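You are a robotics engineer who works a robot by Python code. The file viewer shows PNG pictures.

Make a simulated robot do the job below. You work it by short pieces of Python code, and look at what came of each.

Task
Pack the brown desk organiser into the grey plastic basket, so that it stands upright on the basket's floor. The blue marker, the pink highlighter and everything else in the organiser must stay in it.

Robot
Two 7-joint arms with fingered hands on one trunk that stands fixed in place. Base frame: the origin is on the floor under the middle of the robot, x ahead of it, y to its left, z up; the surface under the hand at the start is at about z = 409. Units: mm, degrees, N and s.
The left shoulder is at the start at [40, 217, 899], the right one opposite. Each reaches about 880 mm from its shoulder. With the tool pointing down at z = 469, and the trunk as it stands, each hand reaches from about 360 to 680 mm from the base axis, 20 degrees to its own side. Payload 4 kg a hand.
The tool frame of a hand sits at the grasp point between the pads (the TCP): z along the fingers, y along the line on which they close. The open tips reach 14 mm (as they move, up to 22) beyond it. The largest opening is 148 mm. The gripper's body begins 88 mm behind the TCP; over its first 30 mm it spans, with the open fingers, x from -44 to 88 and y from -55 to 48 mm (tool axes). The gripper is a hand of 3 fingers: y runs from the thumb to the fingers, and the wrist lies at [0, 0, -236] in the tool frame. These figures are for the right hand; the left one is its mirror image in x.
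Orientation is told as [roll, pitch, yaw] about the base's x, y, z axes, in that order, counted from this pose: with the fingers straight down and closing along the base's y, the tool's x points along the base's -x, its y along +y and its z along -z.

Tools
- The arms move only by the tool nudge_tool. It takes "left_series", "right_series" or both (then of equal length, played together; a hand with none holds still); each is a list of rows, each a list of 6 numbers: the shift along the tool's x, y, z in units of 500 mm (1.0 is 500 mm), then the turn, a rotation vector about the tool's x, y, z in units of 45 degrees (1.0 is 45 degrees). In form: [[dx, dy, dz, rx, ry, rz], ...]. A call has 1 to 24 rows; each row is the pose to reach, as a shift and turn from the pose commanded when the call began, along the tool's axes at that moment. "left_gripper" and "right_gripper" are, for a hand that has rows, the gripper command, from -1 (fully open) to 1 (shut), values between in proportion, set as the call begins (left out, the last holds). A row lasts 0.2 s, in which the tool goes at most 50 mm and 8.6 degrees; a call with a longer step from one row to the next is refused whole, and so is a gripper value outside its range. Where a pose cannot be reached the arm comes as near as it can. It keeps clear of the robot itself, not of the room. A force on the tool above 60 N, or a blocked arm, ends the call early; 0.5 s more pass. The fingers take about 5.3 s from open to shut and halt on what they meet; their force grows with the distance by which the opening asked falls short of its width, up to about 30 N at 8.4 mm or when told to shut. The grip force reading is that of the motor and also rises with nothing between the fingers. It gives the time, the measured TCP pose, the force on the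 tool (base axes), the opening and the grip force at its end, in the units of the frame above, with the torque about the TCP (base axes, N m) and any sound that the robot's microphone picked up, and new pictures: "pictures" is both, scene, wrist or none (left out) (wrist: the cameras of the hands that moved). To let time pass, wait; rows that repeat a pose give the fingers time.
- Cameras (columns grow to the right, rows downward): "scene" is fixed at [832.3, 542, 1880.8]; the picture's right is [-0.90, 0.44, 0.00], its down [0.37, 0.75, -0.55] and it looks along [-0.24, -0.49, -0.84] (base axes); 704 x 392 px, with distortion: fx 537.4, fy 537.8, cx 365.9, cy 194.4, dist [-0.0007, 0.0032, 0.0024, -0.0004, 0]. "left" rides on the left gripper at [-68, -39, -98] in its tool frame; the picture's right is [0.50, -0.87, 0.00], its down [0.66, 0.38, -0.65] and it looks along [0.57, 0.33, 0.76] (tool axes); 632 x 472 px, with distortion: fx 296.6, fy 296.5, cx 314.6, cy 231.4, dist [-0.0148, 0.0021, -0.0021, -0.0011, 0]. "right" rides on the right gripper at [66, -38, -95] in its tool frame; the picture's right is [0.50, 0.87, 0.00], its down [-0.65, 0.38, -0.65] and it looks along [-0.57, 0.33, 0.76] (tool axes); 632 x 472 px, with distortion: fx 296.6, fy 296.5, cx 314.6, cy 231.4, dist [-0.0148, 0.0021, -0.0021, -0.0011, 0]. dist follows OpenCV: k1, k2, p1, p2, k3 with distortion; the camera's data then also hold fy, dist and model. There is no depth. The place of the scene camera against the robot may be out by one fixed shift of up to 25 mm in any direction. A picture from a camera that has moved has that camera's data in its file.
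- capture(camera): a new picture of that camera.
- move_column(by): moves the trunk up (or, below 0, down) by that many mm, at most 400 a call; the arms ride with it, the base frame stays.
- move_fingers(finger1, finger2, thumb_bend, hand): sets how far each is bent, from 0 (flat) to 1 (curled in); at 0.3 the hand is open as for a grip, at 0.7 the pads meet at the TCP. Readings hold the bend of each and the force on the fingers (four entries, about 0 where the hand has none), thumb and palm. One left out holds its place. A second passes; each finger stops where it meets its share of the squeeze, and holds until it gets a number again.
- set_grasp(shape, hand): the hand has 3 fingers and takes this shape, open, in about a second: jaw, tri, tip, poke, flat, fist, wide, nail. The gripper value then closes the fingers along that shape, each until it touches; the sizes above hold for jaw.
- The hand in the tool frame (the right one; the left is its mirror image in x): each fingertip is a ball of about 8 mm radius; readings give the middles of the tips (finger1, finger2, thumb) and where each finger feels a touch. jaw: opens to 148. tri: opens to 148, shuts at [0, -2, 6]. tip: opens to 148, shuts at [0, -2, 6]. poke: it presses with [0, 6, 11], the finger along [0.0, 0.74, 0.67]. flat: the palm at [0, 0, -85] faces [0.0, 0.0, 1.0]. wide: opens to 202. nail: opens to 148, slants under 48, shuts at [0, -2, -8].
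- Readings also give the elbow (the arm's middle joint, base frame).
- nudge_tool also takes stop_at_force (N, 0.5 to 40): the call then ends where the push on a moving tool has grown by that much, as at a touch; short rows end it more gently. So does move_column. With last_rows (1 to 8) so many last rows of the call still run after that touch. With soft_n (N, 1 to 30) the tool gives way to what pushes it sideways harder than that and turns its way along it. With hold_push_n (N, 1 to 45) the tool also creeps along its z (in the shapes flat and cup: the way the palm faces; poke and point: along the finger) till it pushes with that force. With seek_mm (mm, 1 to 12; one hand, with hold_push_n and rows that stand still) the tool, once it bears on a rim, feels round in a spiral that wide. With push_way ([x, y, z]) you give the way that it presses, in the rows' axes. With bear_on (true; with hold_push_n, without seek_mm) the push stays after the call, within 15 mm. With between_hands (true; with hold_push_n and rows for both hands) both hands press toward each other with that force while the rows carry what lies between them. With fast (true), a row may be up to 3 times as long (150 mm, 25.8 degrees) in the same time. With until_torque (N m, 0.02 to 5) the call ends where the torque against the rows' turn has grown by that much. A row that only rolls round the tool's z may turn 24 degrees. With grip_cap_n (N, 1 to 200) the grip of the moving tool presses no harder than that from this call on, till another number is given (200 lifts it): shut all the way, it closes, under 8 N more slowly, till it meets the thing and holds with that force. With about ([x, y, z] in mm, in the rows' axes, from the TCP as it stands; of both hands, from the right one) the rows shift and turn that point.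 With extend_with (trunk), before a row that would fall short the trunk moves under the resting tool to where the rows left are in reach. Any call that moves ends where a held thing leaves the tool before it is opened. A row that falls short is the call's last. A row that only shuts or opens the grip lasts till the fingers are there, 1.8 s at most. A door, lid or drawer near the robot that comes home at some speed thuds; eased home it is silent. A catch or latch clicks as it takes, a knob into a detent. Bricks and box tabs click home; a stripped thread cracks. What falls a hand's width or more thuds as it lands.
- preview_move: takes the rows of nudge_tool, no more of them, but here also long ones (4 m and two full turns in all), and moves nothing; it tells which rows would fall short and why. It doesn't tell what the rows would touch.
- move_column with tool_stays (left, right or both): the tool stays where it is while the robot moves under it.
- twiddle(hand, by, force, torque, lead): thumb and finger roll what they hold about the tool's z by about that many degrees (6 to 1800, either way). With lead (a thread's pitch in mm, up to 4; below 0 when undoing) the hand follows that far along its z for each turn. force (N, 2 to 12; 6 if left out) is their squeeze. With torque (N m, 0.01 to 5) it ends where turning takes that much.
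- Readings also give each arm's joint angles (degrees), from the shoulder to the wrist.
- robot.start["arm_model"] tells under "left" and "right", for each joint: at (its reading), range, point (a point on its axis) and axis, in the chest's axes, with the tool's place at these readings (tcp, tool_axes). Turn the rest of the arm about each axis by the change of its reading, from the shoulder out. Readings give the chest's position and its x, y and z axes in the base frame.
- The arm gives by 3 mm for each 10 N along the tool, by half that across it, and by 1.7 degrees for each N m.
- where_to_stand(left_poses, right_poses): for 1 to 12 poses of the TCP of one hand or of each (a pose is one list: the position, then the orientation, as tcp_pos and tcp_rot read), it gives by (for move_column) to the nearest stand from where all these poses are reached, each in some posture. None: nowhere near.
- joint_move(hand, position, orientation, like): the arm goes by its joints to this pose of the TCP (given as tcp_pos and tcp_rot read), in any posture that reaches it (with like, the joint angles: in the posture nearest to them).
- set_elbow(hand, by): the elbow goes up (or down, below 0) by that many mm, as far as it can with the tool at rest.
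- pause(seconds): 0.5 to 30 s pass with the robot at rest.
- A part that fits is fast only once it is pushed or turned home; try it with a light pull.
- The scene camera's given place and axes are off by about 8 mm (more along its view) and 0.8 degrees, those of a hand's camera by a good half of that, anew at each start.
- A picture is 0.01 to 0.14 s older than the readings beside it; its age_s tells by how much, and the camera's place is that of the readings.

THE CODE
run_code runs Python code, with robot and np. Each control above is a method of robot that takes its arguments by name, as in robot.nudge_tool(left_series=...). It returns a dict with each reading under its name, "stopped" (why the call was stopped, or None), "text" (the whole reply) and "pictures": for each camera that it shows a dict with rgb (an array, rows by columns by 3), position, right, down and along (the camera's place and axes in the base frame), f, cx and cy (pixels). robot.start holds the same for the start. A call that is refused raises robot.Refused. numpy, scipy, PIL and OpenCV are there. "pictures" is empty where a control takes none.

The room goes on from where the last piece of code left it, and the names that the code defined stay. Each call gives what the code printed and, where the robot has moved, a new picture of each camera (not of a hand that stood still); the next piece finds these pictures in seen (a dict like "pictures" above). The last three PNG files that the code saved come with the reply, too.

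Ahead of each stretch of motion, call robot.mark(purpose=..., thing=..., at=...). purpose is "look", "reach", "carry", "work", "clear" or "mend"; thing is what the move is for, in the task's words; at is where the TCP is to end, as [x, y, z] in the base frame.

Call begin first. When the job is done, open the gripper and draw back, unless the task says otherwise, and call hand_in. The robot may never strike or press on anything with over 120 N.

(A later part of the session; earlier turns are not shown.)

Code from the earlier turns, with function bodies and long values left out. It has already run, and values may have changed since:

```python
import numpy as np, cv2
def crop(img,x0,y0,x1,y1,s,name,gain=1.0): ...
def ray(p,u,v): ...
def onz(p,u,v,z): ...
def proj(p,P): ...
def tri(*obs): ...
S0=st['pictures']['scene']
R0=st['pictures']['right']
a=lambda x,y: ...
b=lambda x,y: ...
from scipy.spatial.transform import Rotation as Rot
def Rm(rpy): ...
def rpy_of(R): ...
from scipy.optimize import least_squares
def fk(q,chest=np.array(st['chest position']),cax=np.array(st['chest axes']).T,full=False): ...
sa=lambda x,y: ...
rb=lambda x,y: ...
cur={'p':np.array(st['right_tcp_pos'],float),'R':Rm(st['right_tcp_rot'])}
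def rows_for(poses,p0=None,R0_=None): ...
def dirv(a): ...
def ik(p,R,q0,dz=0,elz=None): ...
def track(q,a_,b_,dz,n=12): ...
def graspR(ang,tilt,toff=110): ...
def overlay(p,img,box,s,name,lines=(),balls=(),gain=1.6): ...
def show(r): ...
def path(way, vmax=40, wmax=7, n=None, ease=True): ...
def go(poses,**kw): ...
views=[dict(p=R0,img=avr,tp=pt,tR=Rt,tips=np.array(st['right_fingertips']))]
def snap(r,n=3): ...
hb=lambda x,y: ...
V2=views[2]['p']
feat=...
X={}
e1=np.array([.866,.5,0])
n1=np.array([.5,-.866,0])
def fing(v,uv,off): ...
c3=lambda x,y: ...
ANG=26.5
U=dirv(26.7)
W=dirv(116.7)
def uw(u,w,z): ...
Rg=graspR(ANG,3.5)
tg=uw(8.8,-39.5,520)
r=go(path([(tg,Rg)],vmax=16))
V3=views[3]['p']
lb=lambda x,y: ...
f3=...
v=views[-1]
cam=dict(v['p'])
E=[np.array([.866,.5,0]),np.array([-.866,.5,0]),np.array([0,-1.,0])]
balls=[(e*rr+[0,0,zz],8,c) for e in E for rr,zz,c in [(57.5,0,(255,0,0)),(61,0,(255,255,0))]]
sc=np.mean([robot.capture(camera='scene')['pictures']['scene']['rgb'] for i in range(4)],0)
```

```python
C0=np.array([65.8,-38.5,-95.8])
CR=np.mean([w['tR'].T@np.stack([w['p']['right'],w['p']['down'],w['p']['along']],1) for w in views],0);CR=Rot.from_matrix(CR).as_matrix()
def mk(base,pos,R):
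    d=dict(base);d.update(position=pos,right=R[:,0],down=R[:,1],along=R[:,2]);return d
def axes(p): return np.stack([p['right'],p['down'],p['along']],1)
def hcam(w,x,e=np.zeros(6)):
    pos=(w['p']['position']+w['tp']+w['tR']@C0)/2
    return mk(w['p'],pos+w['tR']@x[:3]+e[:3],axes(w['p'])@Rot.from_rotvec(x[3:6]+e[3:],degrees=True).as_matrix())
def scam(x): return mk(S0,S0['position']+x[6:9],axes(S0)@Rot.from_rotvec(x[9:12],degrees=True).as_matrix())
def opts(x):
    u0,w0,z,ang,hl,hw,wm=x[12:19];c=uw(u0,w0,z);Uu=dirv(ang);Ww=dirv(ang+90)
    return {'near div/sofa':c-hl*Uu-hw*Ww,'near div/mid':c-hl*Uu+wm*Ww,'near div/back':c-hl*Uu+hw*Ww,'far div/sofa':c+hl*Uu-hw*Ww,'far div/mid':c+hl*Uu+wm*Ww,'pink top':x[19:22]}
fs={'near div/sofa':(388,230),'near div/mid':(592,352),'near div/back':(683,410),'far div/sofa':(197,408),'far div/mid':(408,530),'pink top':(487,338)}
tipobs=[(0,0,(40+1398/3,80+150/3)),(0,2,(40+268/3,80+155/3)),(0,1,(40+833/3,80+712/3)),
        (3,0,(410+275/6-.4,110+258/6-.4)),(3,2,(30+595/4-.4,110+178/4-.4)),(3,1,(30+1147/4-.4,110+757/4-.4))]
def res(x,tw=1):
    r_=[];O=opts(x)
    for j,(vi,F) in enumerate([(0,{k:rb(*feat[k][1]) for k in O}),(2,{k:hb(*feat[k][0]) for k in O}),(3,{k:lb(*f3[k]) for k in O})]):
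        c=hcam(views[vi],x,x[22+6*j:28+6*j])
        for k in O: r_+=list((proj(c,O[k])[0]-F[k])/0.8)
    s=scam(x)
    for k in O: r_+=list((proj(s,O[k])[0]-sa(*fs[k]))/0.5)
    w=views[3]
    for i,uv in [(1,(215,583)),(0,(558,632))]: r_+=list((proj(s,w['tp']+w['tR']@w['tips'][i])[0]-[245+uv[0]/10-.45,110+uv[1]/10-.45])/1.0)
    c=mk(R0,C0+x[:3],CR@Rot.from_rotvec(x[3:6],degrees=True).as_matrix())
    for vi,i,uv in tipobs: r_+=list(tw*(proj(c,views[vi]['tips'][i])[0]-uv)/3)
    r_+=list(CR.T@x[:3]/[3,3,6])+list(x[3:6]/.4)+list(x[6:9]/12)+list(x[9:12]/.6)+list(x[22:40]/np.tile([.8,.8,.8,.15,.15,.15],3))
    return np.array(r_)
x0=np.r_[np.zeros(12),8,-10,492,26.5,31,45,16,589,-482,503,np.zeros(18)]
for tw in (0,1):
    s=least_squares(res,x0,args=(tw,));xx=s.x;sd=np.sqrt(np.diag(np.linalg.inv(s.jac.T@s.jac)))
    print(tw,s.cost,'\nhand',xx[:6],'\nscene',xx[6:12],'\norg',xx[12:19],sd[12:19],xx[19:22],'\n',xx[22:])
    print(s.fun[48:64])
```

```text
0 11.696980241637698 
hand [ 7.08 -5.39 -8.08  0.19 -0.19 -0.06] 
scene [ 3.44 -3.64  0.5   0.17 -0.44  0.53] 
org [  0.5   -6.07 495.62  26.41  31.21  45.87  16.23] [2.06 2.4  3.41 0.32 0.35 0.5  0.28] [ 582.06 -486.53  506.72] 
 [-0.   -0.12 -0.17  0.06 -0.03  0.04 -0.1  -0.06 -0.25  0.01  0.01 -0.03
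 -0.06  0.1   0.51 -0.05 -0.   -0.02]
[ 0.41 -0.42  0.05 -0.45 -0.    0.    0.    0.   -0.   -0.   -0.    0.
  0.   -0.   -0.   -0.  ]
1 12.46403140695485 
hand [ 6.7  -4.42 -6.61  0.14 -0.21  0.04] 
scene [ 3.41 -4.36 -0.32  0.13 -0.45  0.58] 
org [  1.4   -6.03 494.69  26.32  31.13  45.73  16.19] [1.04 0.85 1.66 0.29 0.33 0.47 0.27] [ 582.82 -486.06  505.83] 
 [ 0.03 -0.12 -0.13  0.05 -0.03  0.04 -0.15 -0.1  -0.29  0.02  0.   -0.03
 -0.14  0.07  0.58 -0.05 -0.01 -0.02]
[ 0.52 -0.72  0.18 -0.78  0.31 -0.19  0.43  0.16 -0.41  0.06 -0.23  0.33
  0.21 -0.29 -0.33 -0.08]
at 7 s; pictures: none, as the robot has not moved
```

```python
XC=xx.copy()
robot.mark(purpose='reach',thing='brown desk organiser',at=list(uw(1.4,-36,486)))
r=robot.move_column(by=-62,tool_stays='both');print(r['stopped']);print(r['text'])
```

```text
None
time_s: 8.3
left_tcp_pos: [312.9, -4.4, 630.0]
left_tcp_rot: [0.1, 0.0, -0.1]
left_wrist_force: [-0.3, 0.0, -0.1]
left_torque: [0.01, 0.0, 0.02]
left_gripper_width: 148.0
left_gripper_force: 0.0
left_shape: jaw
left_bend: [0.3, 0.3, 0.3]
left_finger forces: [0.0, 0.0, 0.0, 0.0, 0.0, 0.0]
left_fingertips: [[-70.9, 40.6, 5.9], [71.7, 41.2, 5.6], [-0.5, -82.0, 5.8]]
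left_joint angles: [94.0, 10.6, -98.9, 127.0, 117.8, -97.5, -124.0]
left_elbow: [402.1, 255.4, 910.6]
left hand out of reach, approached as far as the arm can: row 1
right_tcp_pos: [621.6, -506.6, 520.6]
right_tcp_rot: [-0.6, -3.5, -33.3]
right_wrist_force: [-1.0, 0.9, -0.7]
right_torque: [0.02, -0.02, -0.03]
right_gripper_width: 105.4
right_gripper_force: 0.0
right_shape: jaw
right_bend: [0.41, 0.41, 0.42]
right_finger forces: [0.0, 0.0, 0.1, 0.1, 0.1, 0.1]
right_fingertips: [[54.1, 31.5, 6.7], [-54.5, 30.3, 6.1], [0.3, -63.1, 5.5]]
right_joint angles: [74.7, 23.0, 51.6, 7.7, 107.0, 92.9, 66.4]
right_elbow: [362.1, -383.1, 824.8]
trunk travel left (down, up): [-62.0, 444.0]
chest position: [4.0, -0.1, 890.0]
chest axes: [[1.0, 0.0, -0.0048], [0.0, 1.0, 0.0015], [0.0048, -0.0015, 1.0]]
at 8 s; pictures: scene
```

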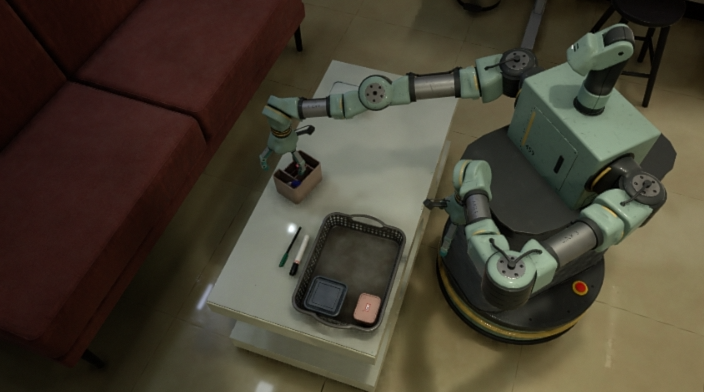

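```python
Lp=np.array(r['left_tcp_pos'],float);LR=Rm(r['left_tcp_rot'])
for d in ([0,0,60],[0,0,-60],[0,0,10],[0,0,-10],[30,0,0],[30,60,0],[30,60,60],[0,120,0],[20,150,60]):
    print(d,robot.preview_move(left_series=rows_for([(Lp+d,LR)],Lp,LR))['text'].split('\n')[0])
for t,to in ((3,145),(5,160),(7,160),(9,165)):
    Rg=graspR(26.3,t,to);tg=uw(1.4,-36,486)
    print(t,to,round(np.linalg.norm(tg-236*Rg[:,2]-[40.6,-215.5,891])),robot.preview_move(right_series=rows_for([(uw(1.4,-37,510),Rg),(tg,Rg)]))['text'])
```

```text
[0, 0, 60] every row is in reach
[0, 0, -60] left hand would fall short: row 1 (row 1: the arm would meet the robot's body; short by 60.0 mm and 0.0 degrees; another posture of the arm reaches the last pose; with extend_with the robot looks for a place from which the rows are in reach)
[0, 0, 10] every row is in reach
[0, 0, -10] left hand would fall short: row 1 (row 1: the arm would meet the robot's body; short by 10.0 mm and 0.0 degrees; the last pose is in reach with the trunk moved by -50.0 mm; with extend_with the robot looks for a place from which the rows are in reach)
[30, 0, 0] every row is in reach
[30, 60, 0] every row is in reach
[30, 60, 60] every row is in reach
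[0, 120, 0] left hand would fall short: row 1 (row 1: the arm would meet the robot's body; short by 116.0 mm and 0.0 degrees; another posture of the arm reaches the last pose; with extend_with the robot looks for a place from which the rows are in reach)
[20, 150, 60] every row is in reach
3 145 652 every row is in reach
right fingertips at the last pose, as now bent (base frame): [[584.0, -450.0, 480.0], [674.0, -510.0, 485.0], [577.0, -558.0, 481.0]]
5 160 647 every row is in reach
right fingertips at the last pose, as now bent (base frame): [[585.0, -450.0, 480.0], [674.0, -510.0, 487.0], [577.0, -558.0, 478.0]]
7 160 641 every row is in reach
right fingertips at the last pose, as now bent (base frame): [[585.0, -450.0, 479.0], [674.0, -510.0, 489.0], [578.0, -558.0, 477.0]]
9 165 637 every row is in reach
right fingertips at the last pose, as now bent (base frame): [[585.0, -450.0, 479.0], [674.0, -510.0, 491.0], [578.0, -558.0, 475.0]]
at 8 s; pictures: scene
```

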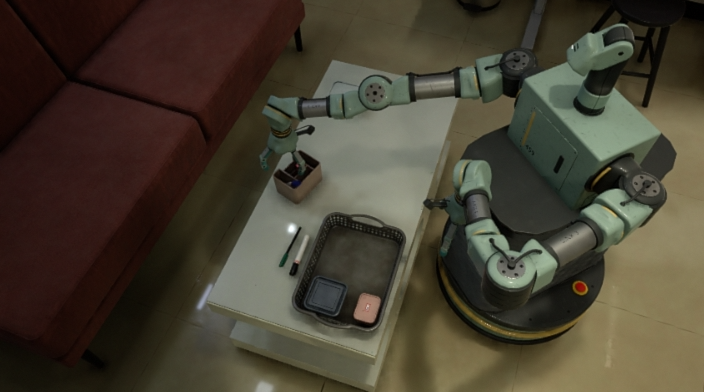

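```python
Rg=graspR(26.3,6,168)
t1=uw(0.8,-38,513);t2=uw(0.8,-37.5,486)
poses=path([(t1,Rg),(t2,Rg)],vmax=7,wmax=2)
print(len(poses),robot.preview_move(right_series=rows_for(poses))['text'])
robot.mark(purpose='reach',thing='brown desk organiser',at=list(t2))
r=go(poses,stop_at_force=5);show(r);print(t2,rpy_of(Rg));print([l for l in r['text'].split('\n') if 'reach' in l])
v=snap(r)
overlay(v['p'],v['img'],(60,0,600,380),3,'a.png',gain=1.8)
```

```text
9 every row is in reach
right fingertips at the last pose, as now bent (base frame): [[585.0, -451.0, 480.0], [674.0, -511.0, 488.0], [578.0, -559.0, 477.0]]
stopped None
time_s 11.4
right_tcp_pos [611.5, -506.2, 487.5]
right_tcp_rot [4.3, -4.0, -33.7]
right_wrist_force [0.6, 0.5, -0.2]
right_torque [0.02, 0.0, 0.03]
right_gripper_width 105.4
right_gripper_force 0.1
right_bend [0.41, 0.41, 0.42]
right_finger forces [0.0, 0.0, 0.0, 0.1, 0.0, 0.0]
right_fingertips [[54.1, 31.5, 6.7], [-54.5, 30.3, 6.1], [0.3, -63.1, 5.5]]
right_joint angles [65.4, 18.5, 52.3, 26.4, 114.5, 99.3, 54.3]
right_elbow [358.1, -357.3, 767.8]
chest position [4.0, 0.1, 890.1]
[ 612.56 -508.14  486.  ] [  4.47  -4.01 -33.86]
[]
at 11 s; pictures: scene, right, a.png
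```

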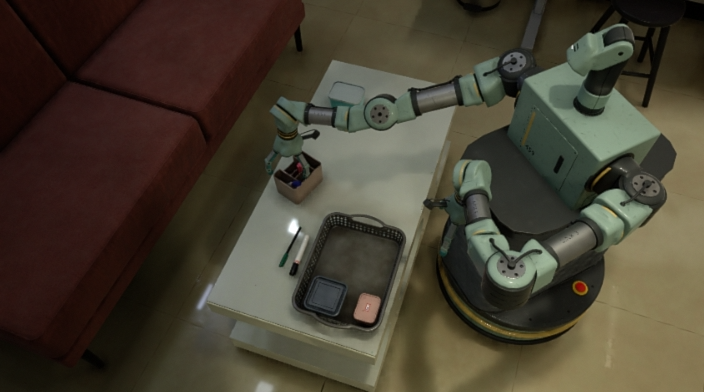

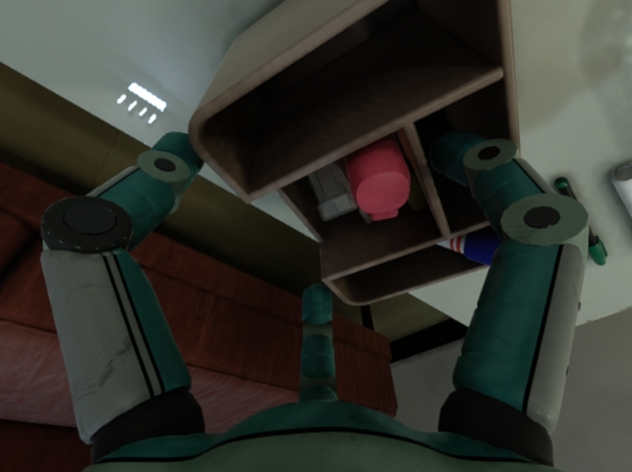

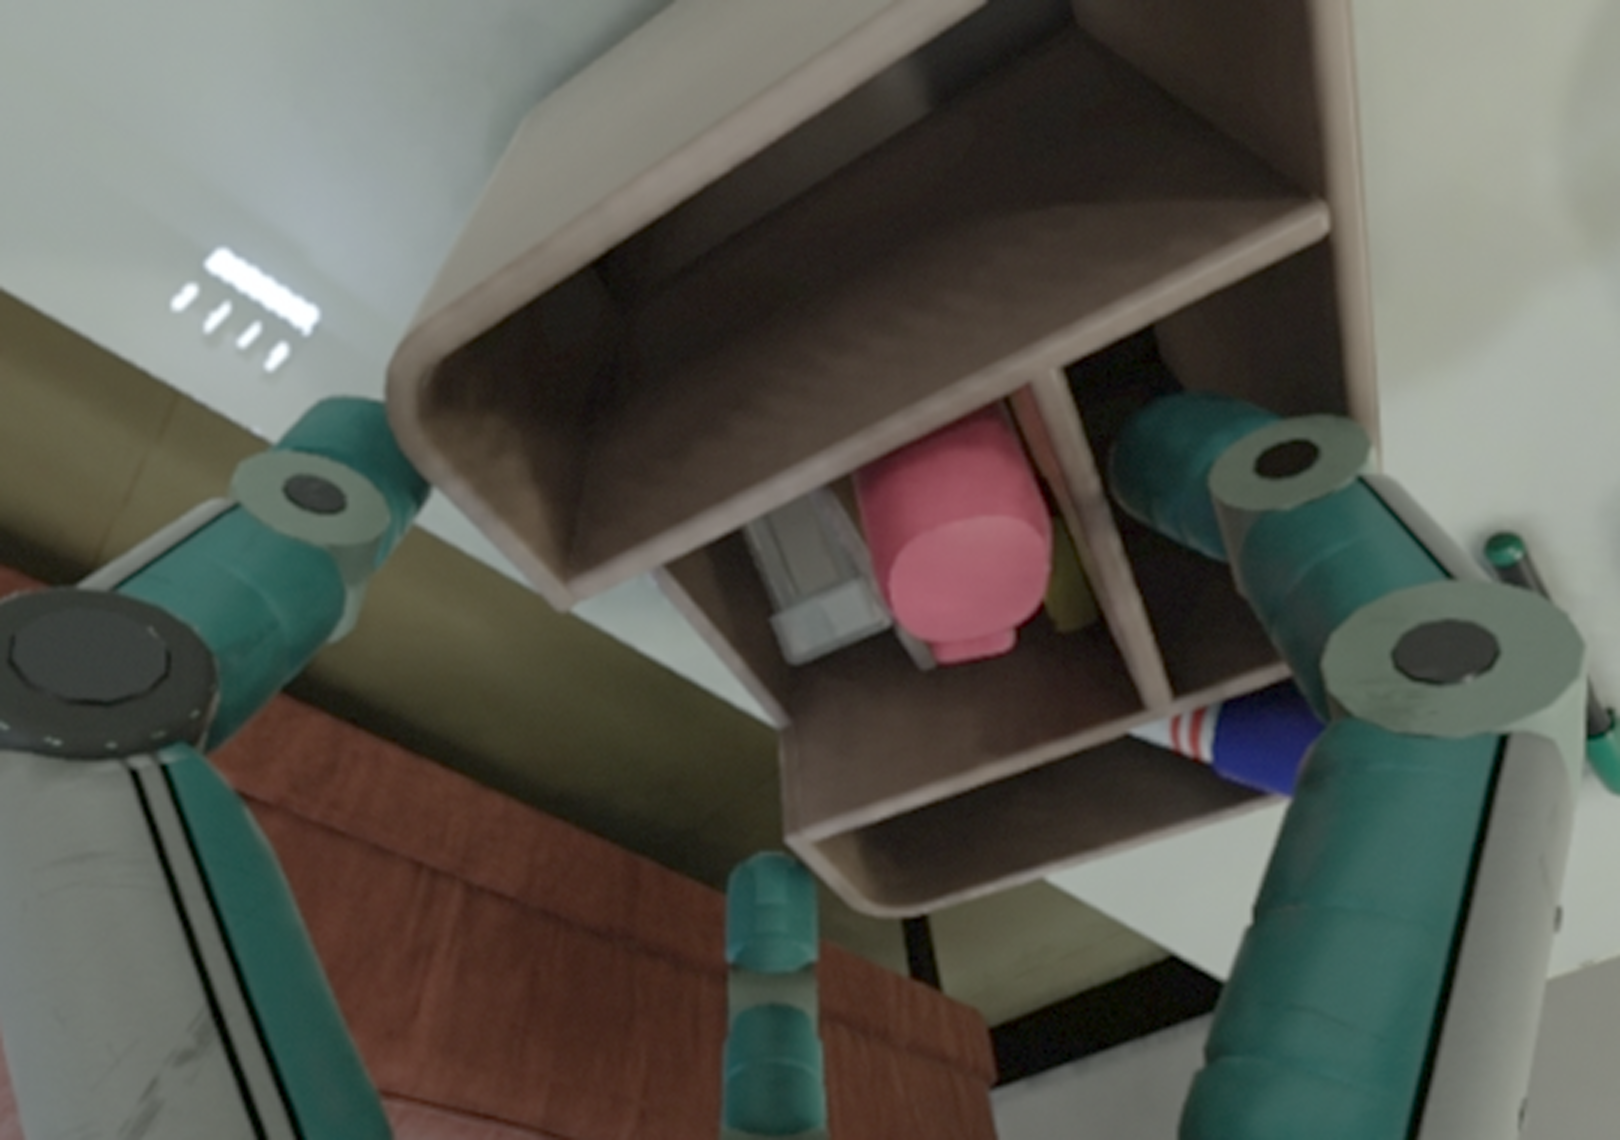

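```python
camT=mk(R0,C0+XC[:3],CR@Rot.from_rotvec(XC[3:6],degrees=True).as_matrix())
hl,hw,wm=XC[16:19]
OM=np.array([[-hl,-hw,0],[-hl,wm,0],[-hl,hw,0],[hl,-hw,0],[hl,wm,0]])
gb=lambda x,y:(60+(x+.5)/3-.5,(y+.5)/3-.5)
oc=uw(*XC[12:15]);oR=Rot.from_euler('z',XC[15],degrees=True).as_matrix()
v=views[-1]
print('pred',(proj(camT,(oc+OM@oR.T-v['tp'])@v['tR'])-[60,0]+.5)*3-.5)
def pnp(uv,v):
    t0=v['tR'].T@(oc-v['tp']);R_0=v['tR'].T@oR
    f=lambda x:np.r_[(proj(camT,t0+x[:3]+OM@(R_0@Rot.from_rotvec(x[3:],degrees=True).as_matrix()).T)-uv).ravel(),x[3:]*1.0]
    s=least_squares(f,np.zeros(6));return t0+s.x[:3],R_0@Rot.from_rotvec(s.x[3:],degrees=True).as_matrix(),s
tO,RO,s=pnp(np.array([gb(*q) for q in [(562,600),(1040,365),(1342,205),(793,840),(1162,713)]]),v);print(s.x,s.fun)
print('tips in organiser frame',(v['tips']-tO)@RO)
print('by readings',(v['tp']+v['tips']@v['tR'].T-oc)@oR)
```

```text
pred [[ 545.74  618.52]
 [1010.99  385.96]
 [1313.84  234.58]
 [ 782.28  850.88]
 [1145.03  725.1 ]]
[ 2.99  0.96  0.78 -0.36 -0.19 -0.32] [ 0.03  0.14 -1.03 -1.02  0.67  0.91  0.47  0.3  -0.05 -0.4  -0.36 -0.19
 -0.32]
tips in organiser frame [[  0.71  30.22 -14.17]
 [ 54.32 -63.96  -6.86]
 [-53.53 -64.1  -16.71]]
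by readings [[  0.34  33.17 -15.28]
 [ 53.39 -61.25  -7.19]
 [-54.42 -60.86 -17.41]]
at 11 s; pictures: none, as the robot has not moved
```

```python
t3=cur['p']+3.5*W+[0,0,-3]
robot.mark(purpose='reach',thing='brown desk organiser',at=list(t3))
gv=lambda w:1-2*w/148
poses=[(cur['p']+(t3-cur['p'])*f,Rg) for f in (.5,1,1,1,1,1)]
r=go(poses,right_gripper=gv(83),grip_cap_n=20);print(r['text'][r['text'].find('right_tcp'):],r['stopped'])
v=snap(r)
overlay(v['p'],v['img'],(60,0,600,380),3,'a.png',gain=1.8)
```

```text
right_tcp_pos: [609.1, -503.3, 484.5]
right_tcp_rot: [4.3, -4.0, -33.8]
right_wrist_force: [0.2, 0.1, 0.9]
right_mean force: [-0.17, -0.3, 1.22]
right_torque: [0.07, -0.04, 0.03]
right_gripper_width: 80.4
right_gripper_force: 1.7
right_shape: jaw
right_bend: [0.44, 0.5, 0.49]
right_finger forces: [5.5, 2.4, 0.1, 0.0, 2.8, 0.0]
right_fingertips: [[48.0, 27.0, 5.5], [-38.3, 21.1, 5.3], [-0.1, -47.3, 6.5]]
right_touch: [[42.6, 25.9, 6.9], [-34.3, 23.8, 5.1], [5.0, -44.6, 5.1]]
right_joint angles: [64.6, 17.8, 52.4, 28.0, 114.5, 100.1, 53.6]
right_elbow: [355.8, -348.1, 761.2]
right joints allow a turn about the tool's z of: [120.0, -230.0]
trunk travel left (down, up): [-62.0, 444.0]
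chest position: [3.9, 0.2, 890.1]
chest axes: [[1.0, 0.0001, -0.0047], [-0.0001, 1.0, 0.0013], [0.0047, -0.0013, 1.0]] None
at 13 s; pictures: scene, right, a.png
```

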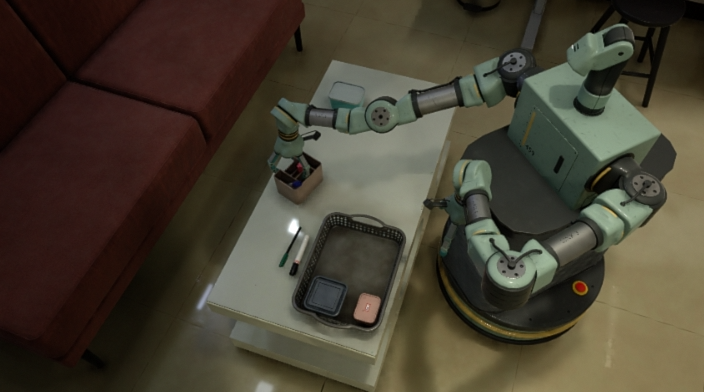

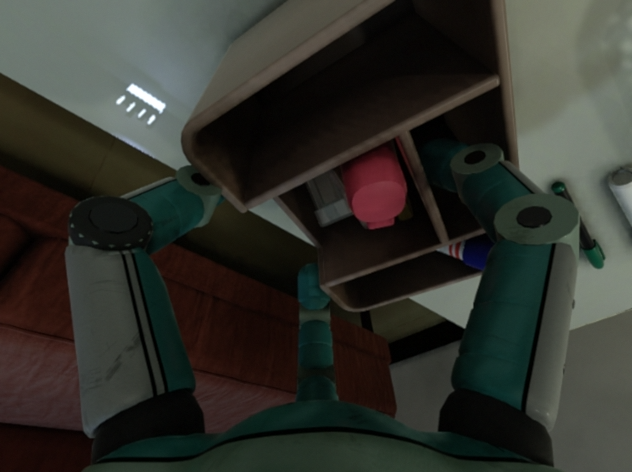

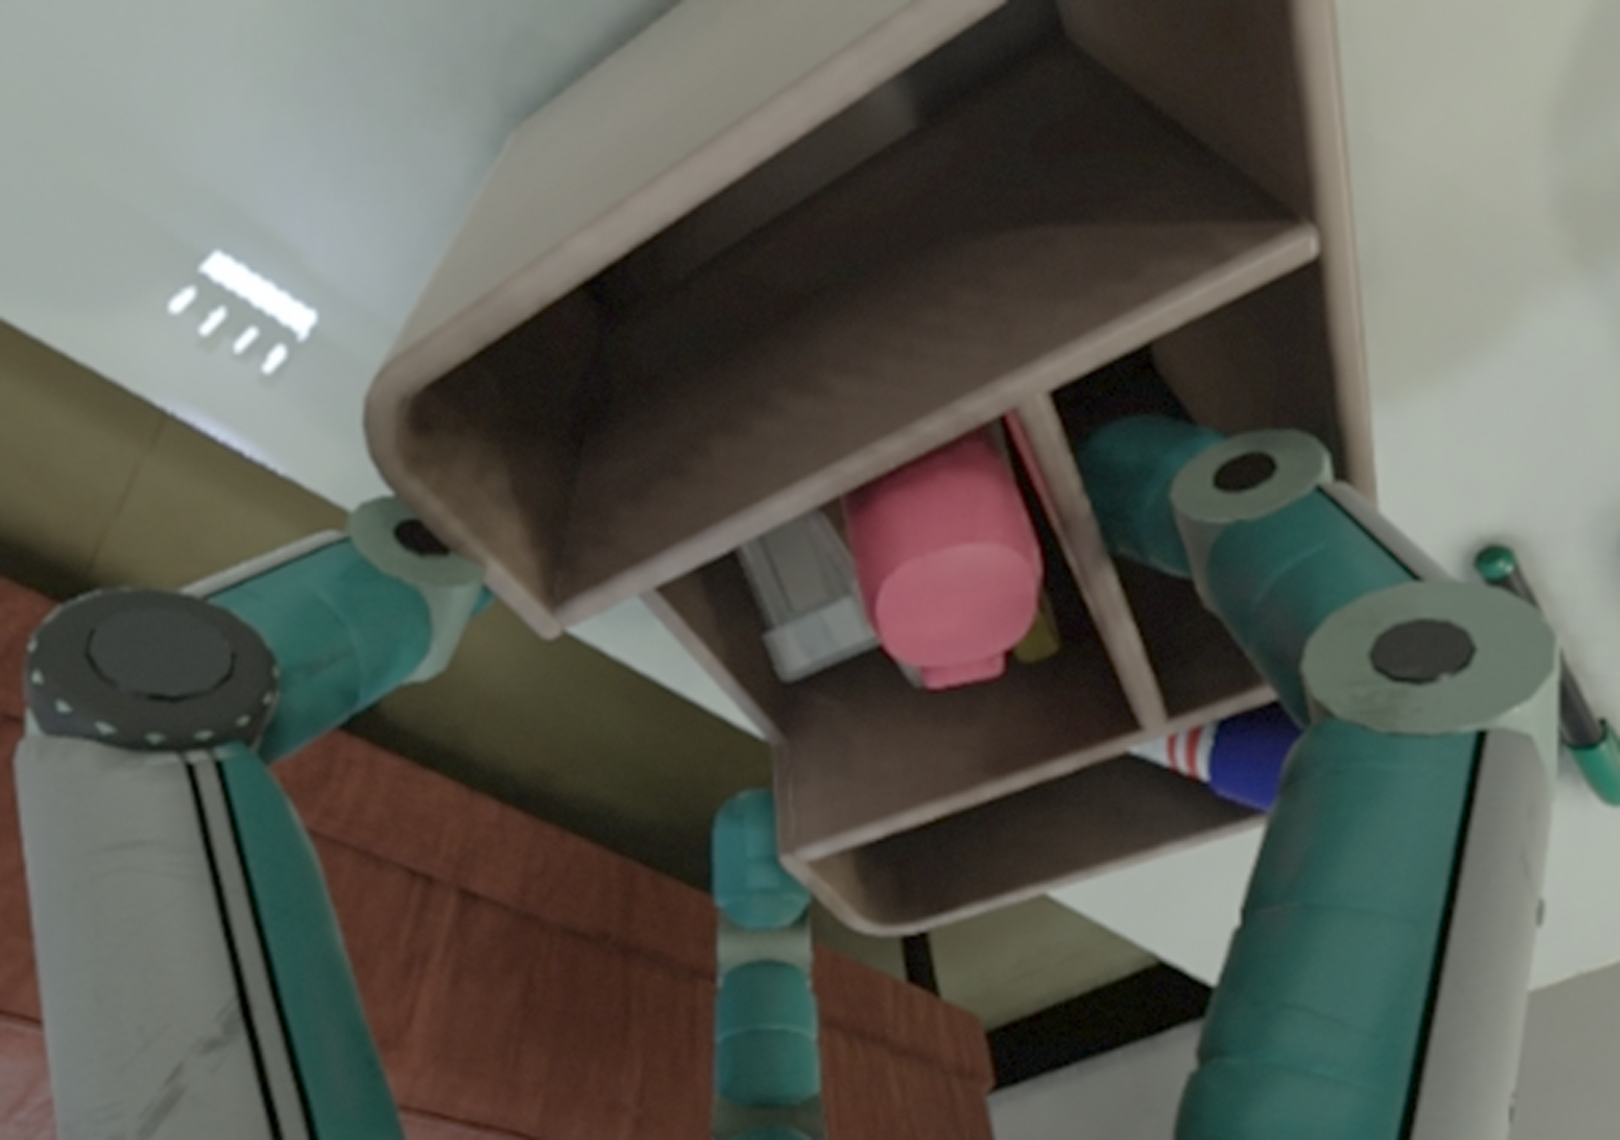

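```python
r=robot.move_fingers(finger1=0.485,hand='right');print(r['text'][r['text'].find('right_tcp'):],r['stopped'])
v=snap(r)
overlay(v['p'],v['img'],(60,0,600,380),3,'a.png',gain=1.8)
```

```text
right_tcp_pos: [609.3, -503.7, 484.3]
right_tcp_rot: [4.3, -4.0, -33.5]
right_wrist_force: [-0.4, 0.6, 1.0]
right_mean force: [0.19, 0.13, 1.42]
right_torque: [0.05, 0.02, -0.01]
right_gripper_width: 73.3
right_gripper_force: 7.3
right_shape: fingers
right_bend: [0.45, 0.49, 0.48]
right_finger forces: [7.3, 3.5, 0.1, 0.0, 3.6, 0.0]
right_fingertips: [[46.0, 27.4, 5.9], [-41.4, 20.3, 5.1], [0.5, -47.6, 6.0]]
right_touch: [[40.8, 23.6, 6.2], [-37.1, 23.8, 5.6], [4.4, -44.7, 6.1]]
right_joint angles: [64.7, 17.9, 52.4, 27.6, 114.5, 99.7, 53.9]
right_elbow: [355.8, -348.1, 761.2]
trunk travel left (down, up): [-62.0, 444.0]
chest position: [3.8, 0.2, 890.1]
chest axes: [[1.0, 0.0, -0.0046], [0.0, 1.0, 0.0012], [0.0046, -0.0012, 1.0]] None
at 15 s; pictures: scene, right, a.png
```

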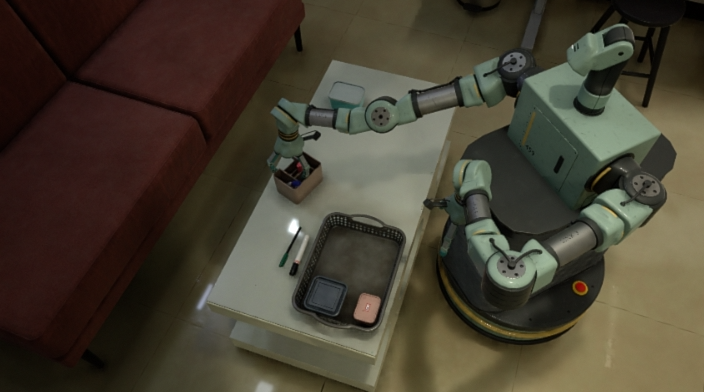

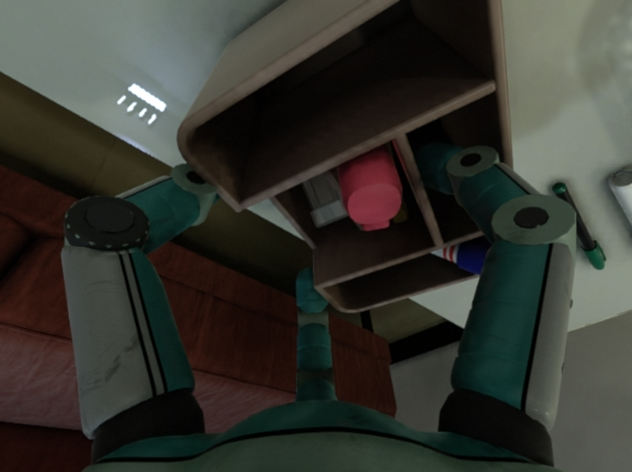

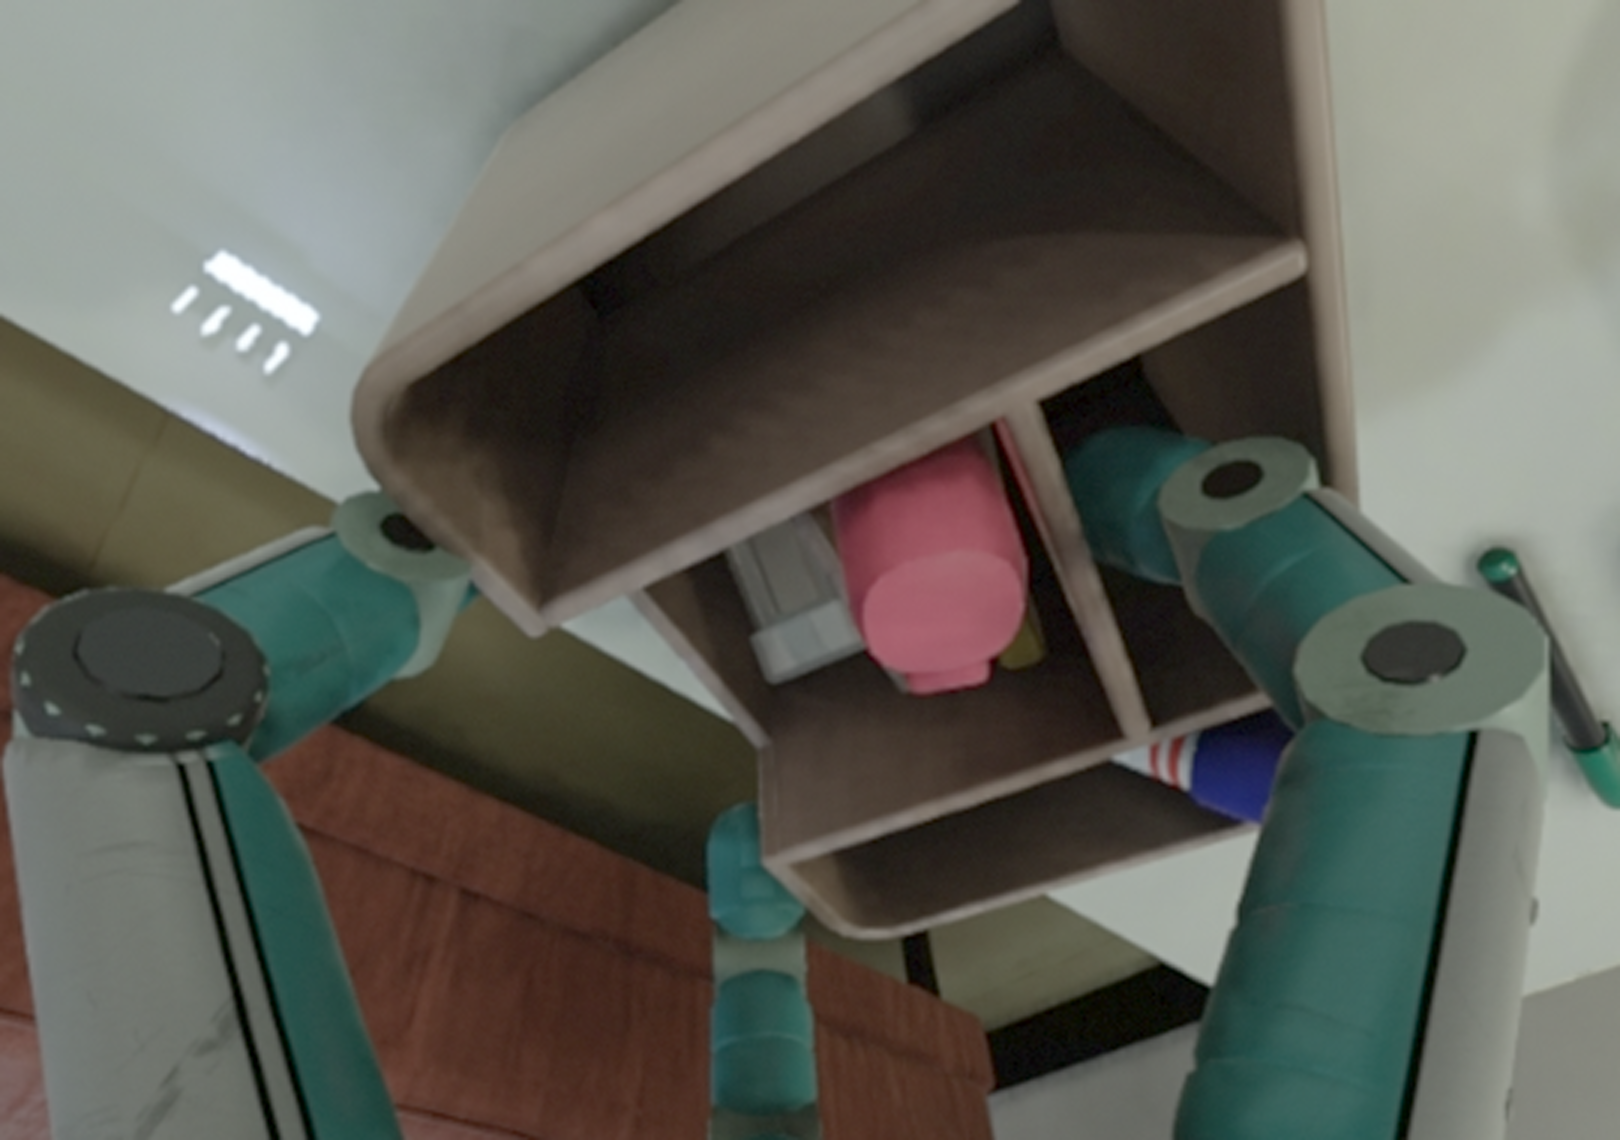

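```python
SC=scam(XC);RC=hcam(views[0],XC,XC[22:28])
for nm,s_,r_ in [('rim near-far',(405,418),(562,312)),('rim near-robot',(765,510),(1050,240)),('grey',(380,830),(765,472)),('pink',(587,887),(961,438))]: print(nm,tri((SC,*a(*s_)),(RC,*b(*r_))))
BP={}
for nm,uv,z in [('g1',(330,727),450),('g2',(492,768),450),('p1',(555,810),446),('p2',(660,830),446),('f1',(410,475),412),('f2',(750,555),412),('f3',(318,715),412),('r1',(770,560),462),('r2',(655,960),462)]:
    P=onz(SC,*a(*uv),z);BP[nm]=P;print(nm,P,round(P@dirv(48.5)),round(P@dirv(138.5)))
print('table by org',[onz(SC,*sa(*uv),409)-oc for uv in [(450,905),(803,560)]]@oR)
grasp_p=cur['p'].copy();vg=views[-1]
robot.mark(purpose='carry',thing='brown desk organiser',at=[560,-155,487])
r=go([(grasp_p+[0,0,z],Rg) for z in (3,8,14,20,20,20)]);show(r);v=snap(r)
def shift(v1,v2,box):
    x0,y0,x1,y1=box;g=lambda v:cv2.cvtColor(v['img'].astype(np.float32),cv2.COLOR_RGB2GRAY)**.6
    m=cv2.matchTemplate(g(v2)[y0-15:y1+15,x0-15:x1+15],g(v1)[y0:y1,x0:x1],cv2.TM_CCOEFF_NORMED);_,mx,_,l=cv2.minMaxLoc(m);return l[0]-15,l[1]-15,round(mx,2)
boxes=[(380,112,415,145),(470,70,503,105),(420,235,450,262),(195,105,225,140)]
print([shift(vg,v,bx) for bx in boxes])
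```

```text
rim near-far (array([ 565. , -300.3,  462.5]), [3.6, 3.6])
rim near-robot (array([ 395.8, -138.3,  465.2]), [0.2, 0.2])
grey (array([687.5, -63.8, 448.8]), [2.7, 2.7])
pink (array([596.4,  19. , 444.9]), [1.9, 1.9])
g1 [ 685.74 -132.57  450.  ] 355 -601
g2 [612.61 -66.99 450.  ] 356 -503
p1 [590.88 -29.09 446.  ] 370 -462
p2 [542.86   8.65 446.  ] 366 -401
f1 [ 567.54 -287.05  412.  ] 161 -615
f2 [ 402.99 -139.9   412.  ] 162 -395
f3 [ 685.07 -160.79  412.  ] 334 -620
r1 [ 408.67 -108.48  462.  ] 190 -378
r2 [583.24  80.49 462.  ] 447 -383
table by org [[ 64.85  45.91 -85.69]
 [-59.34  48.82 -85.69]]
stopped None
time_s 16.1
right_tcp_pos [610.3, -503.0, 503.9]
right_tcp_rot [4.2, -4.2, -33.6]
right_wrist_force [0.6, 0.3, -1.5]
right_torque [-0.09, 0.01, -0.01]
right_gripper_width 73.3
right_gripper_force 7.9
right_bend [0.46, 0.49, 0.48]
right_finger forces [7.3, 3.4, 0.0, 0.0, 3.7, 0.0]
right_fingertips [[46.0, 27.4, 5.9], [-41.4, 20.3, 5.1], [0.5, -47.6, 6.0]]
right_joint angles [64.7, 16.4, 51.4, 33.2, 112.3, 105.4, 49.8]
right_elbow [361.1, -343.1, 760.1]
chest position [4.2, -0.1, 890.1]
left_mean force [0.3, 0.04, 0.23]
right_mean force [-0.17, 0.19, -1.01]
right_touch [[40.9, 23.9, 5.3], [-36.5, 24.4, 5.3], [4.7, -44.6, 6.3]]
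[(0, -1, 0.99), (-1, -1, 1.0), (-1, -1, 0.99), (1, -1, 1.0)]
at 16 s; pictures: scene, right
```

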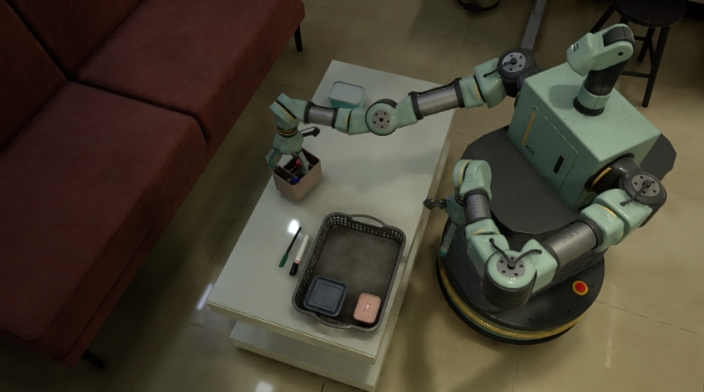

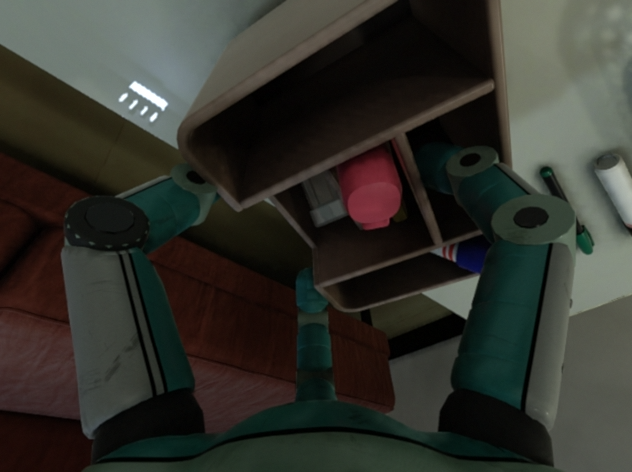

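```python
Rz=lambda d:Rot.from_euler('z',d,degrees=True).as_matrix()
off=np.array([609.3,-503.7,0])-(oc-2*W)*[1,1,0]
cen=259*dirv(48.5)-502*dirv(138.5)
Rp=Rz(22.2)@Rg;pl=cen+Rz(22.2)@off
print(cen,pl)
way=[([606,-478,562],Rz(1.5)@Rg),([594,-385,596],Rz(8)@Rg),(pl+[3,-32,590],Rz(20.5)@Rg),(pl+[0,0,556],Rp)]
poses=path(way,n=22)
ps=np.array([cur['p']]+[p for p,_ in poses]);print(np.linalg.norm(np.diff(ps,axis=0),axis=1).round())
pv=robot.preview_move(right_series=rows_for(poses+[(pl+[0,0,482],Rp)]))['text'];print(pv)
if 'every row' in pv:
    robot.mark(purpose='carry',thing='brown desk organiser',at=list(pl+[0,0,486]))
    r=go(poses);show(r);v=snap(r)
    print([shift(vg,v,bx) for bx in boxes])
    sc=np.mean([robot.capture(camera='scene')['pictures']['scene']['rgb'] for i in range(3)],0)
    foot=np.array([cen+sx*66*dirv(48.5)+sy*47*dirv(138.5)+[0,0,412] for sx,sy in [(1,1),(1,-1),(-1,-1),(-1,1),(1,1)]])
    overlay(SC,sc,(260,150,440,345),5,'a.png',lines=[(foot,(255,255,0))],gain=1.5)
    overlay(hcam(v,XC),v['img'],(0,0,632,472),2,'b.png',lines=[(foot,(255,255,0))],gain=1.8)
```

```text
[ 547.59 -138.66    0.  ] [ 564.71 -155.6     0.  ]
[ 8. 12. 15. 16. 15. 18. 22. 25. 26. 25. 26. 27. 27. 26. 24. 21. 18. 15.
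 14. 14. 12.  8.]
every row is in reach
right fingertips at the last pose, as now bent (base frame): [[525.0, -119.0, 476.0], [609.0, -143.0, 482.0], [555.0, -201.0, 473.0]]
stopped None
time_s 22.5
right_tcp_pos [564.9, -154.5, 557.7]
right_tcp_rot [4.2, -4.0, -11.6]
right_wrist_force [-0.5, 0.0, -1.7]
right_torque [-0.04, -0.04, 0.02]
right_gripper_width 73.2
right_gripper_force 7.6
right_bend [0.46, 0.49, 0.48]
right_finger forces [7.3, 3.5, 0.0, 0.0, 3.8, 0.0]
right_fingertips [[46.0, 27.4, 5.9], [-41.4, 20.3, 5.1], [0.5, -47.6, 6.0]]
right_joint angles [47.0, 11.9, -26.9, 86.4, 142.4, 160.4, 61.5]
right_elbow [323.2, -278.8, 666.8]
chest position [4.4, 0.6, 889.4]
right_touch [[41.4, 24.0, 5.5], [-36.6, 22.9, 4.2], [4.4, -44.6, 6.2]]
[(-1, 0, 0.87), (-3, 0, 0.98), (-1, -1, 0.97), (12, -8, 0.98)]
at 23 s; pictures: scene, right, a.png, b.png
```

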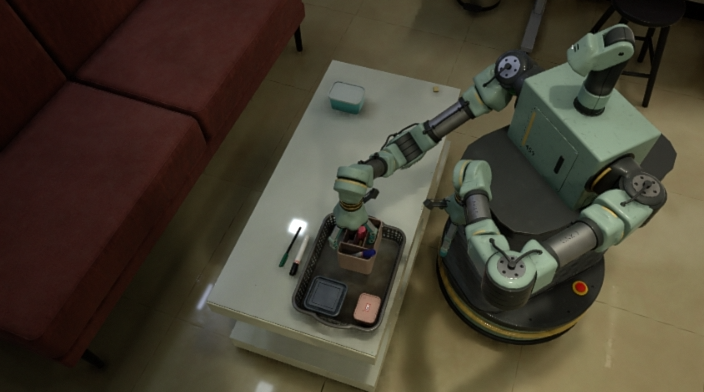

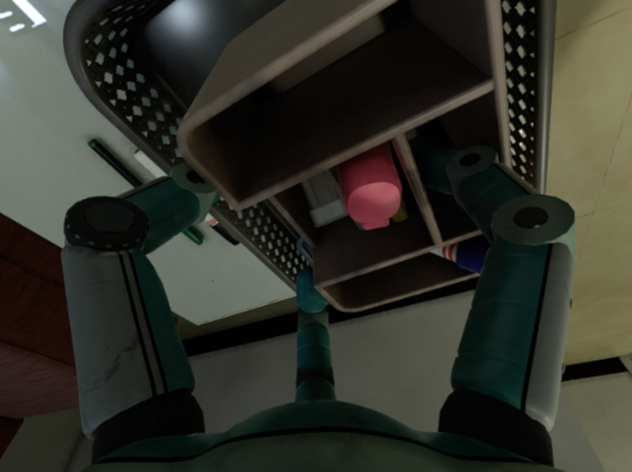

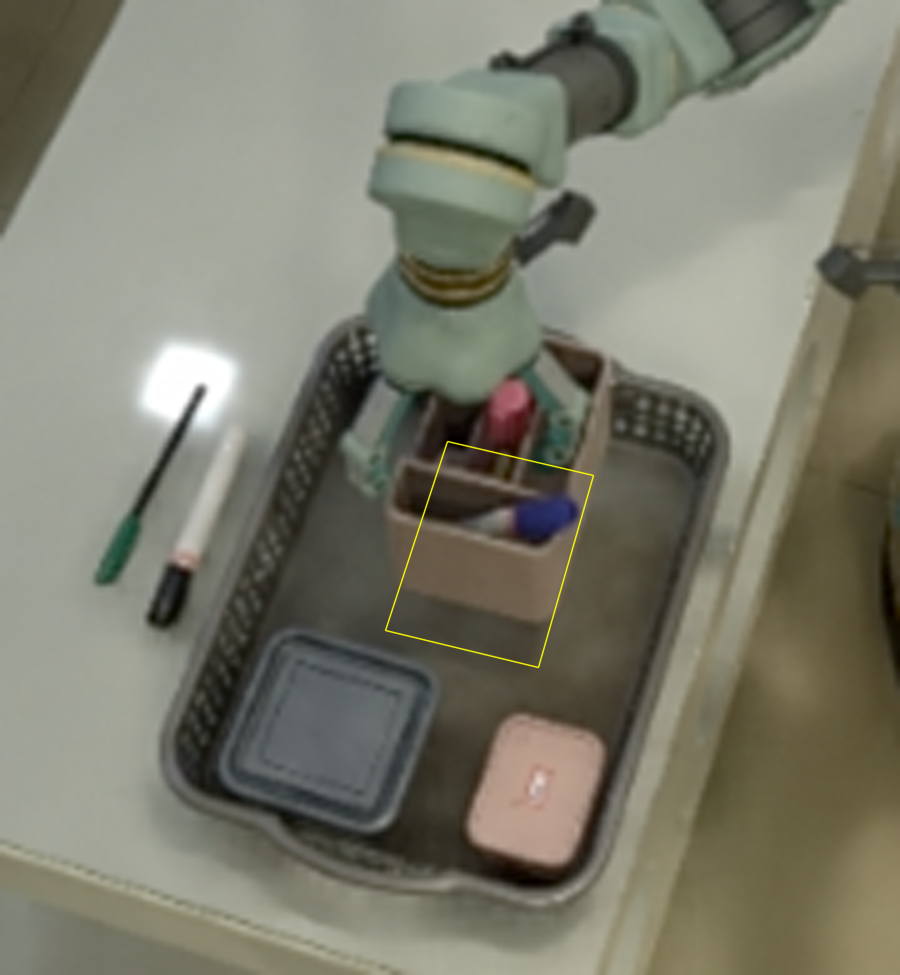

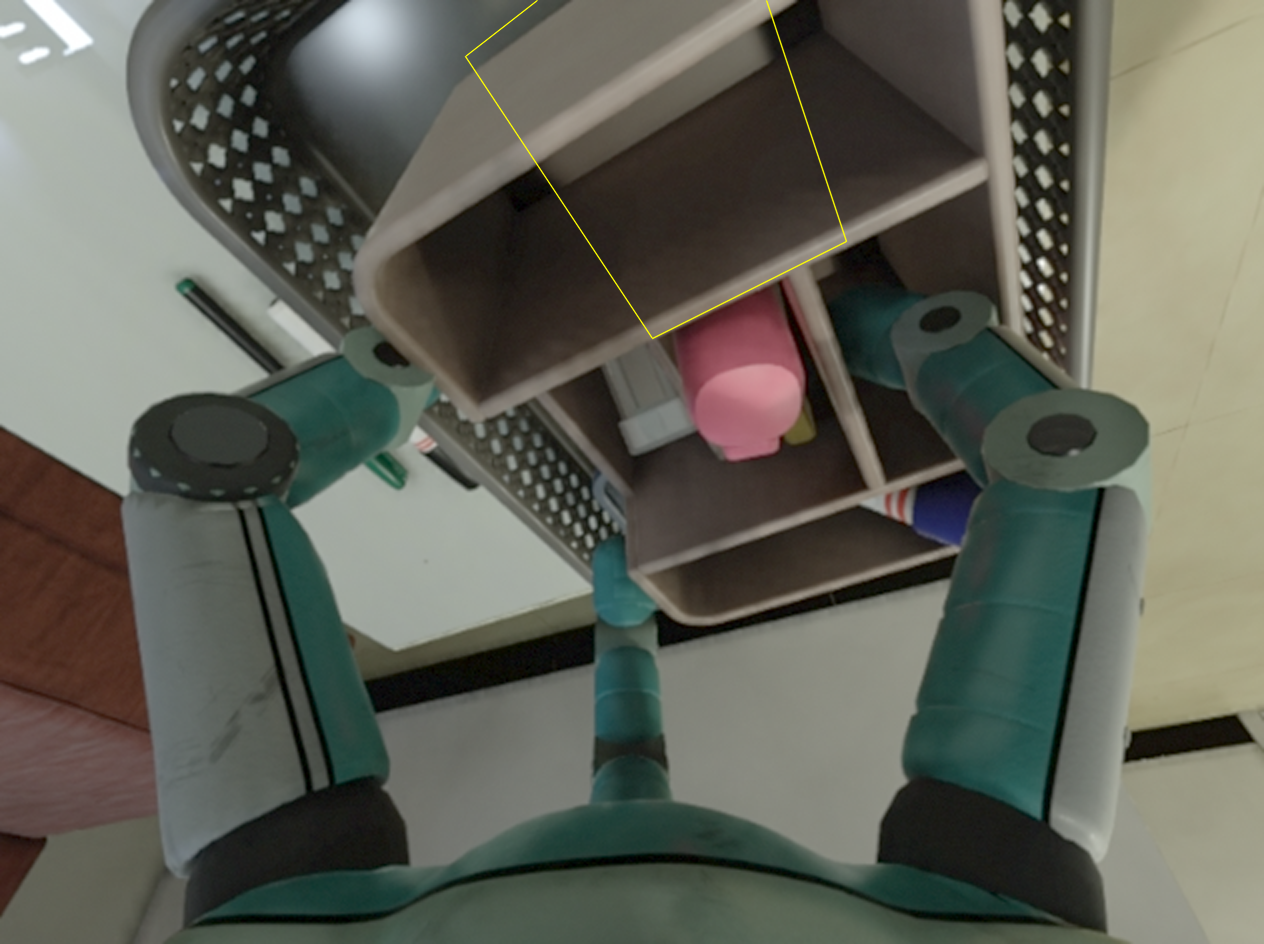

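```python
zs=[550,540,530,520,510,502,497,494,492,490,488.5,487,485.5,484,483]
r=go([(pl+[0,0,z],Rp) for z in zs],stop_at_force=3);show(r);v=snap(r)
print([shift(vg,v,bx) for bx in boxes])
```

```text
stopped stopped in row 15 (right hand): the force on the tool changed by as much as was asked; the commanded pose now lies on the row's line, as far along as the tool got
time_s 27.1
right_tcp_pos [563.7, -153.9, 488.1]
right_tcp_rot [4.4, -3.9, -11.5]
right_wrist_force [0.6, -0.5, -1.1]
right_torque [0.03, -0.06, -0.01]
right_gripper_width 73.2
right_gripper_force 7.5
right_bend [0.46, 0.49, 0.48]
right_finger forces [7.2, 3.7, 0.0, 0.0, 3.8, 0.1]
right_fingertips [[46.0, 27.4, 5.9], [-41.4, 20.3, 5.1], [0.5, -47.6, 6.0]]
right_joint angles [39.0, 5.7, -17.9, 81.4, 141.5, 144.7, 63.4]
right_elbow [293.5, -240.9, 626.5]
chest position [4.4, -0.7, 890.2]
right_touch [[40.9, 24.3, 5.5], [-36.4, 23.1, 5.0], [4.2, -44.6, 5.8]]
[(0, 0, 0.87), (-2, 0, 0.98), (-1, -1, 0.96), (13, -9, 0.97)]
at 27 s; pictures: scene, right
```

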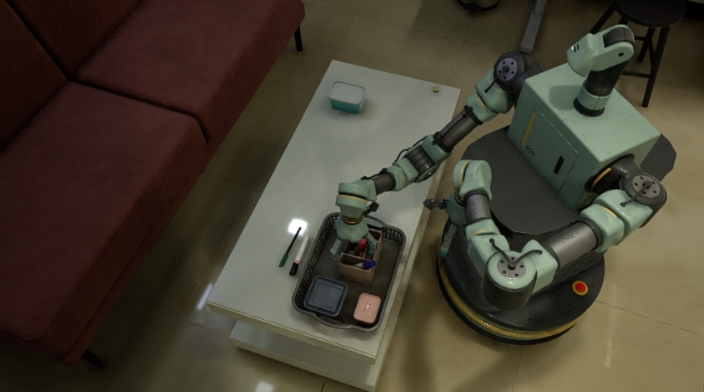

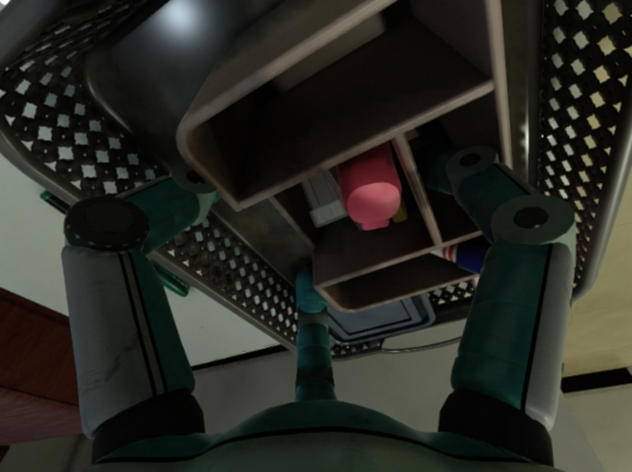

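```python
p0=cur['p'].copy();Rq=cur['R']
robot.mark(purpose='clear',thing='brown desk organiser',at=list(p0+[0,0,-1.5]))
r=go([(p0+[0,0,-1.5],Rq)]*4,right_gripper=gv(102));show(r);v=snap(r)
overlay(v['p'],v['img'],(60,0,600,380),3,'a.png',gain=1.8)
```

```text
stopped None
time_s 28.5
right_tcp_pos [565.2, -153.9, 485.1]
right_tcp_rot [4.3, -3.9, -11.5]
right_wrist_force [-0.6, -0.4, -0.7]
right_torque [0.01, -0.04, 0.0]
right_gripper_width 104.0
right_gripper_force 0.0
right_bend [0.39, 0.43, 0.43]
right_finger forces [0.4, 0.0, 0.1, 0.0, 0.0, 0.1]
right_fingertips [[56.9, 33.4, 6.7], [-49.9, 29.4, 5.9], [-0.8, -59.2, 6.2]]
right_joint angles [38.9, 5.4, -17.5, 81.0, 141.5, 144.0, 63.5]
right_elbow [296.0, -239.8, 624.5]
chest position [4.4, -0.6, 890.2]
left_mean force [-0.13, -0.18, -0.18]
right_mean force [0.43, -0.32, 0.59]
right_touch [[69.3, 39.5, -15.4], None, None]
at 28 s; pictures: scene, right, a.png
```

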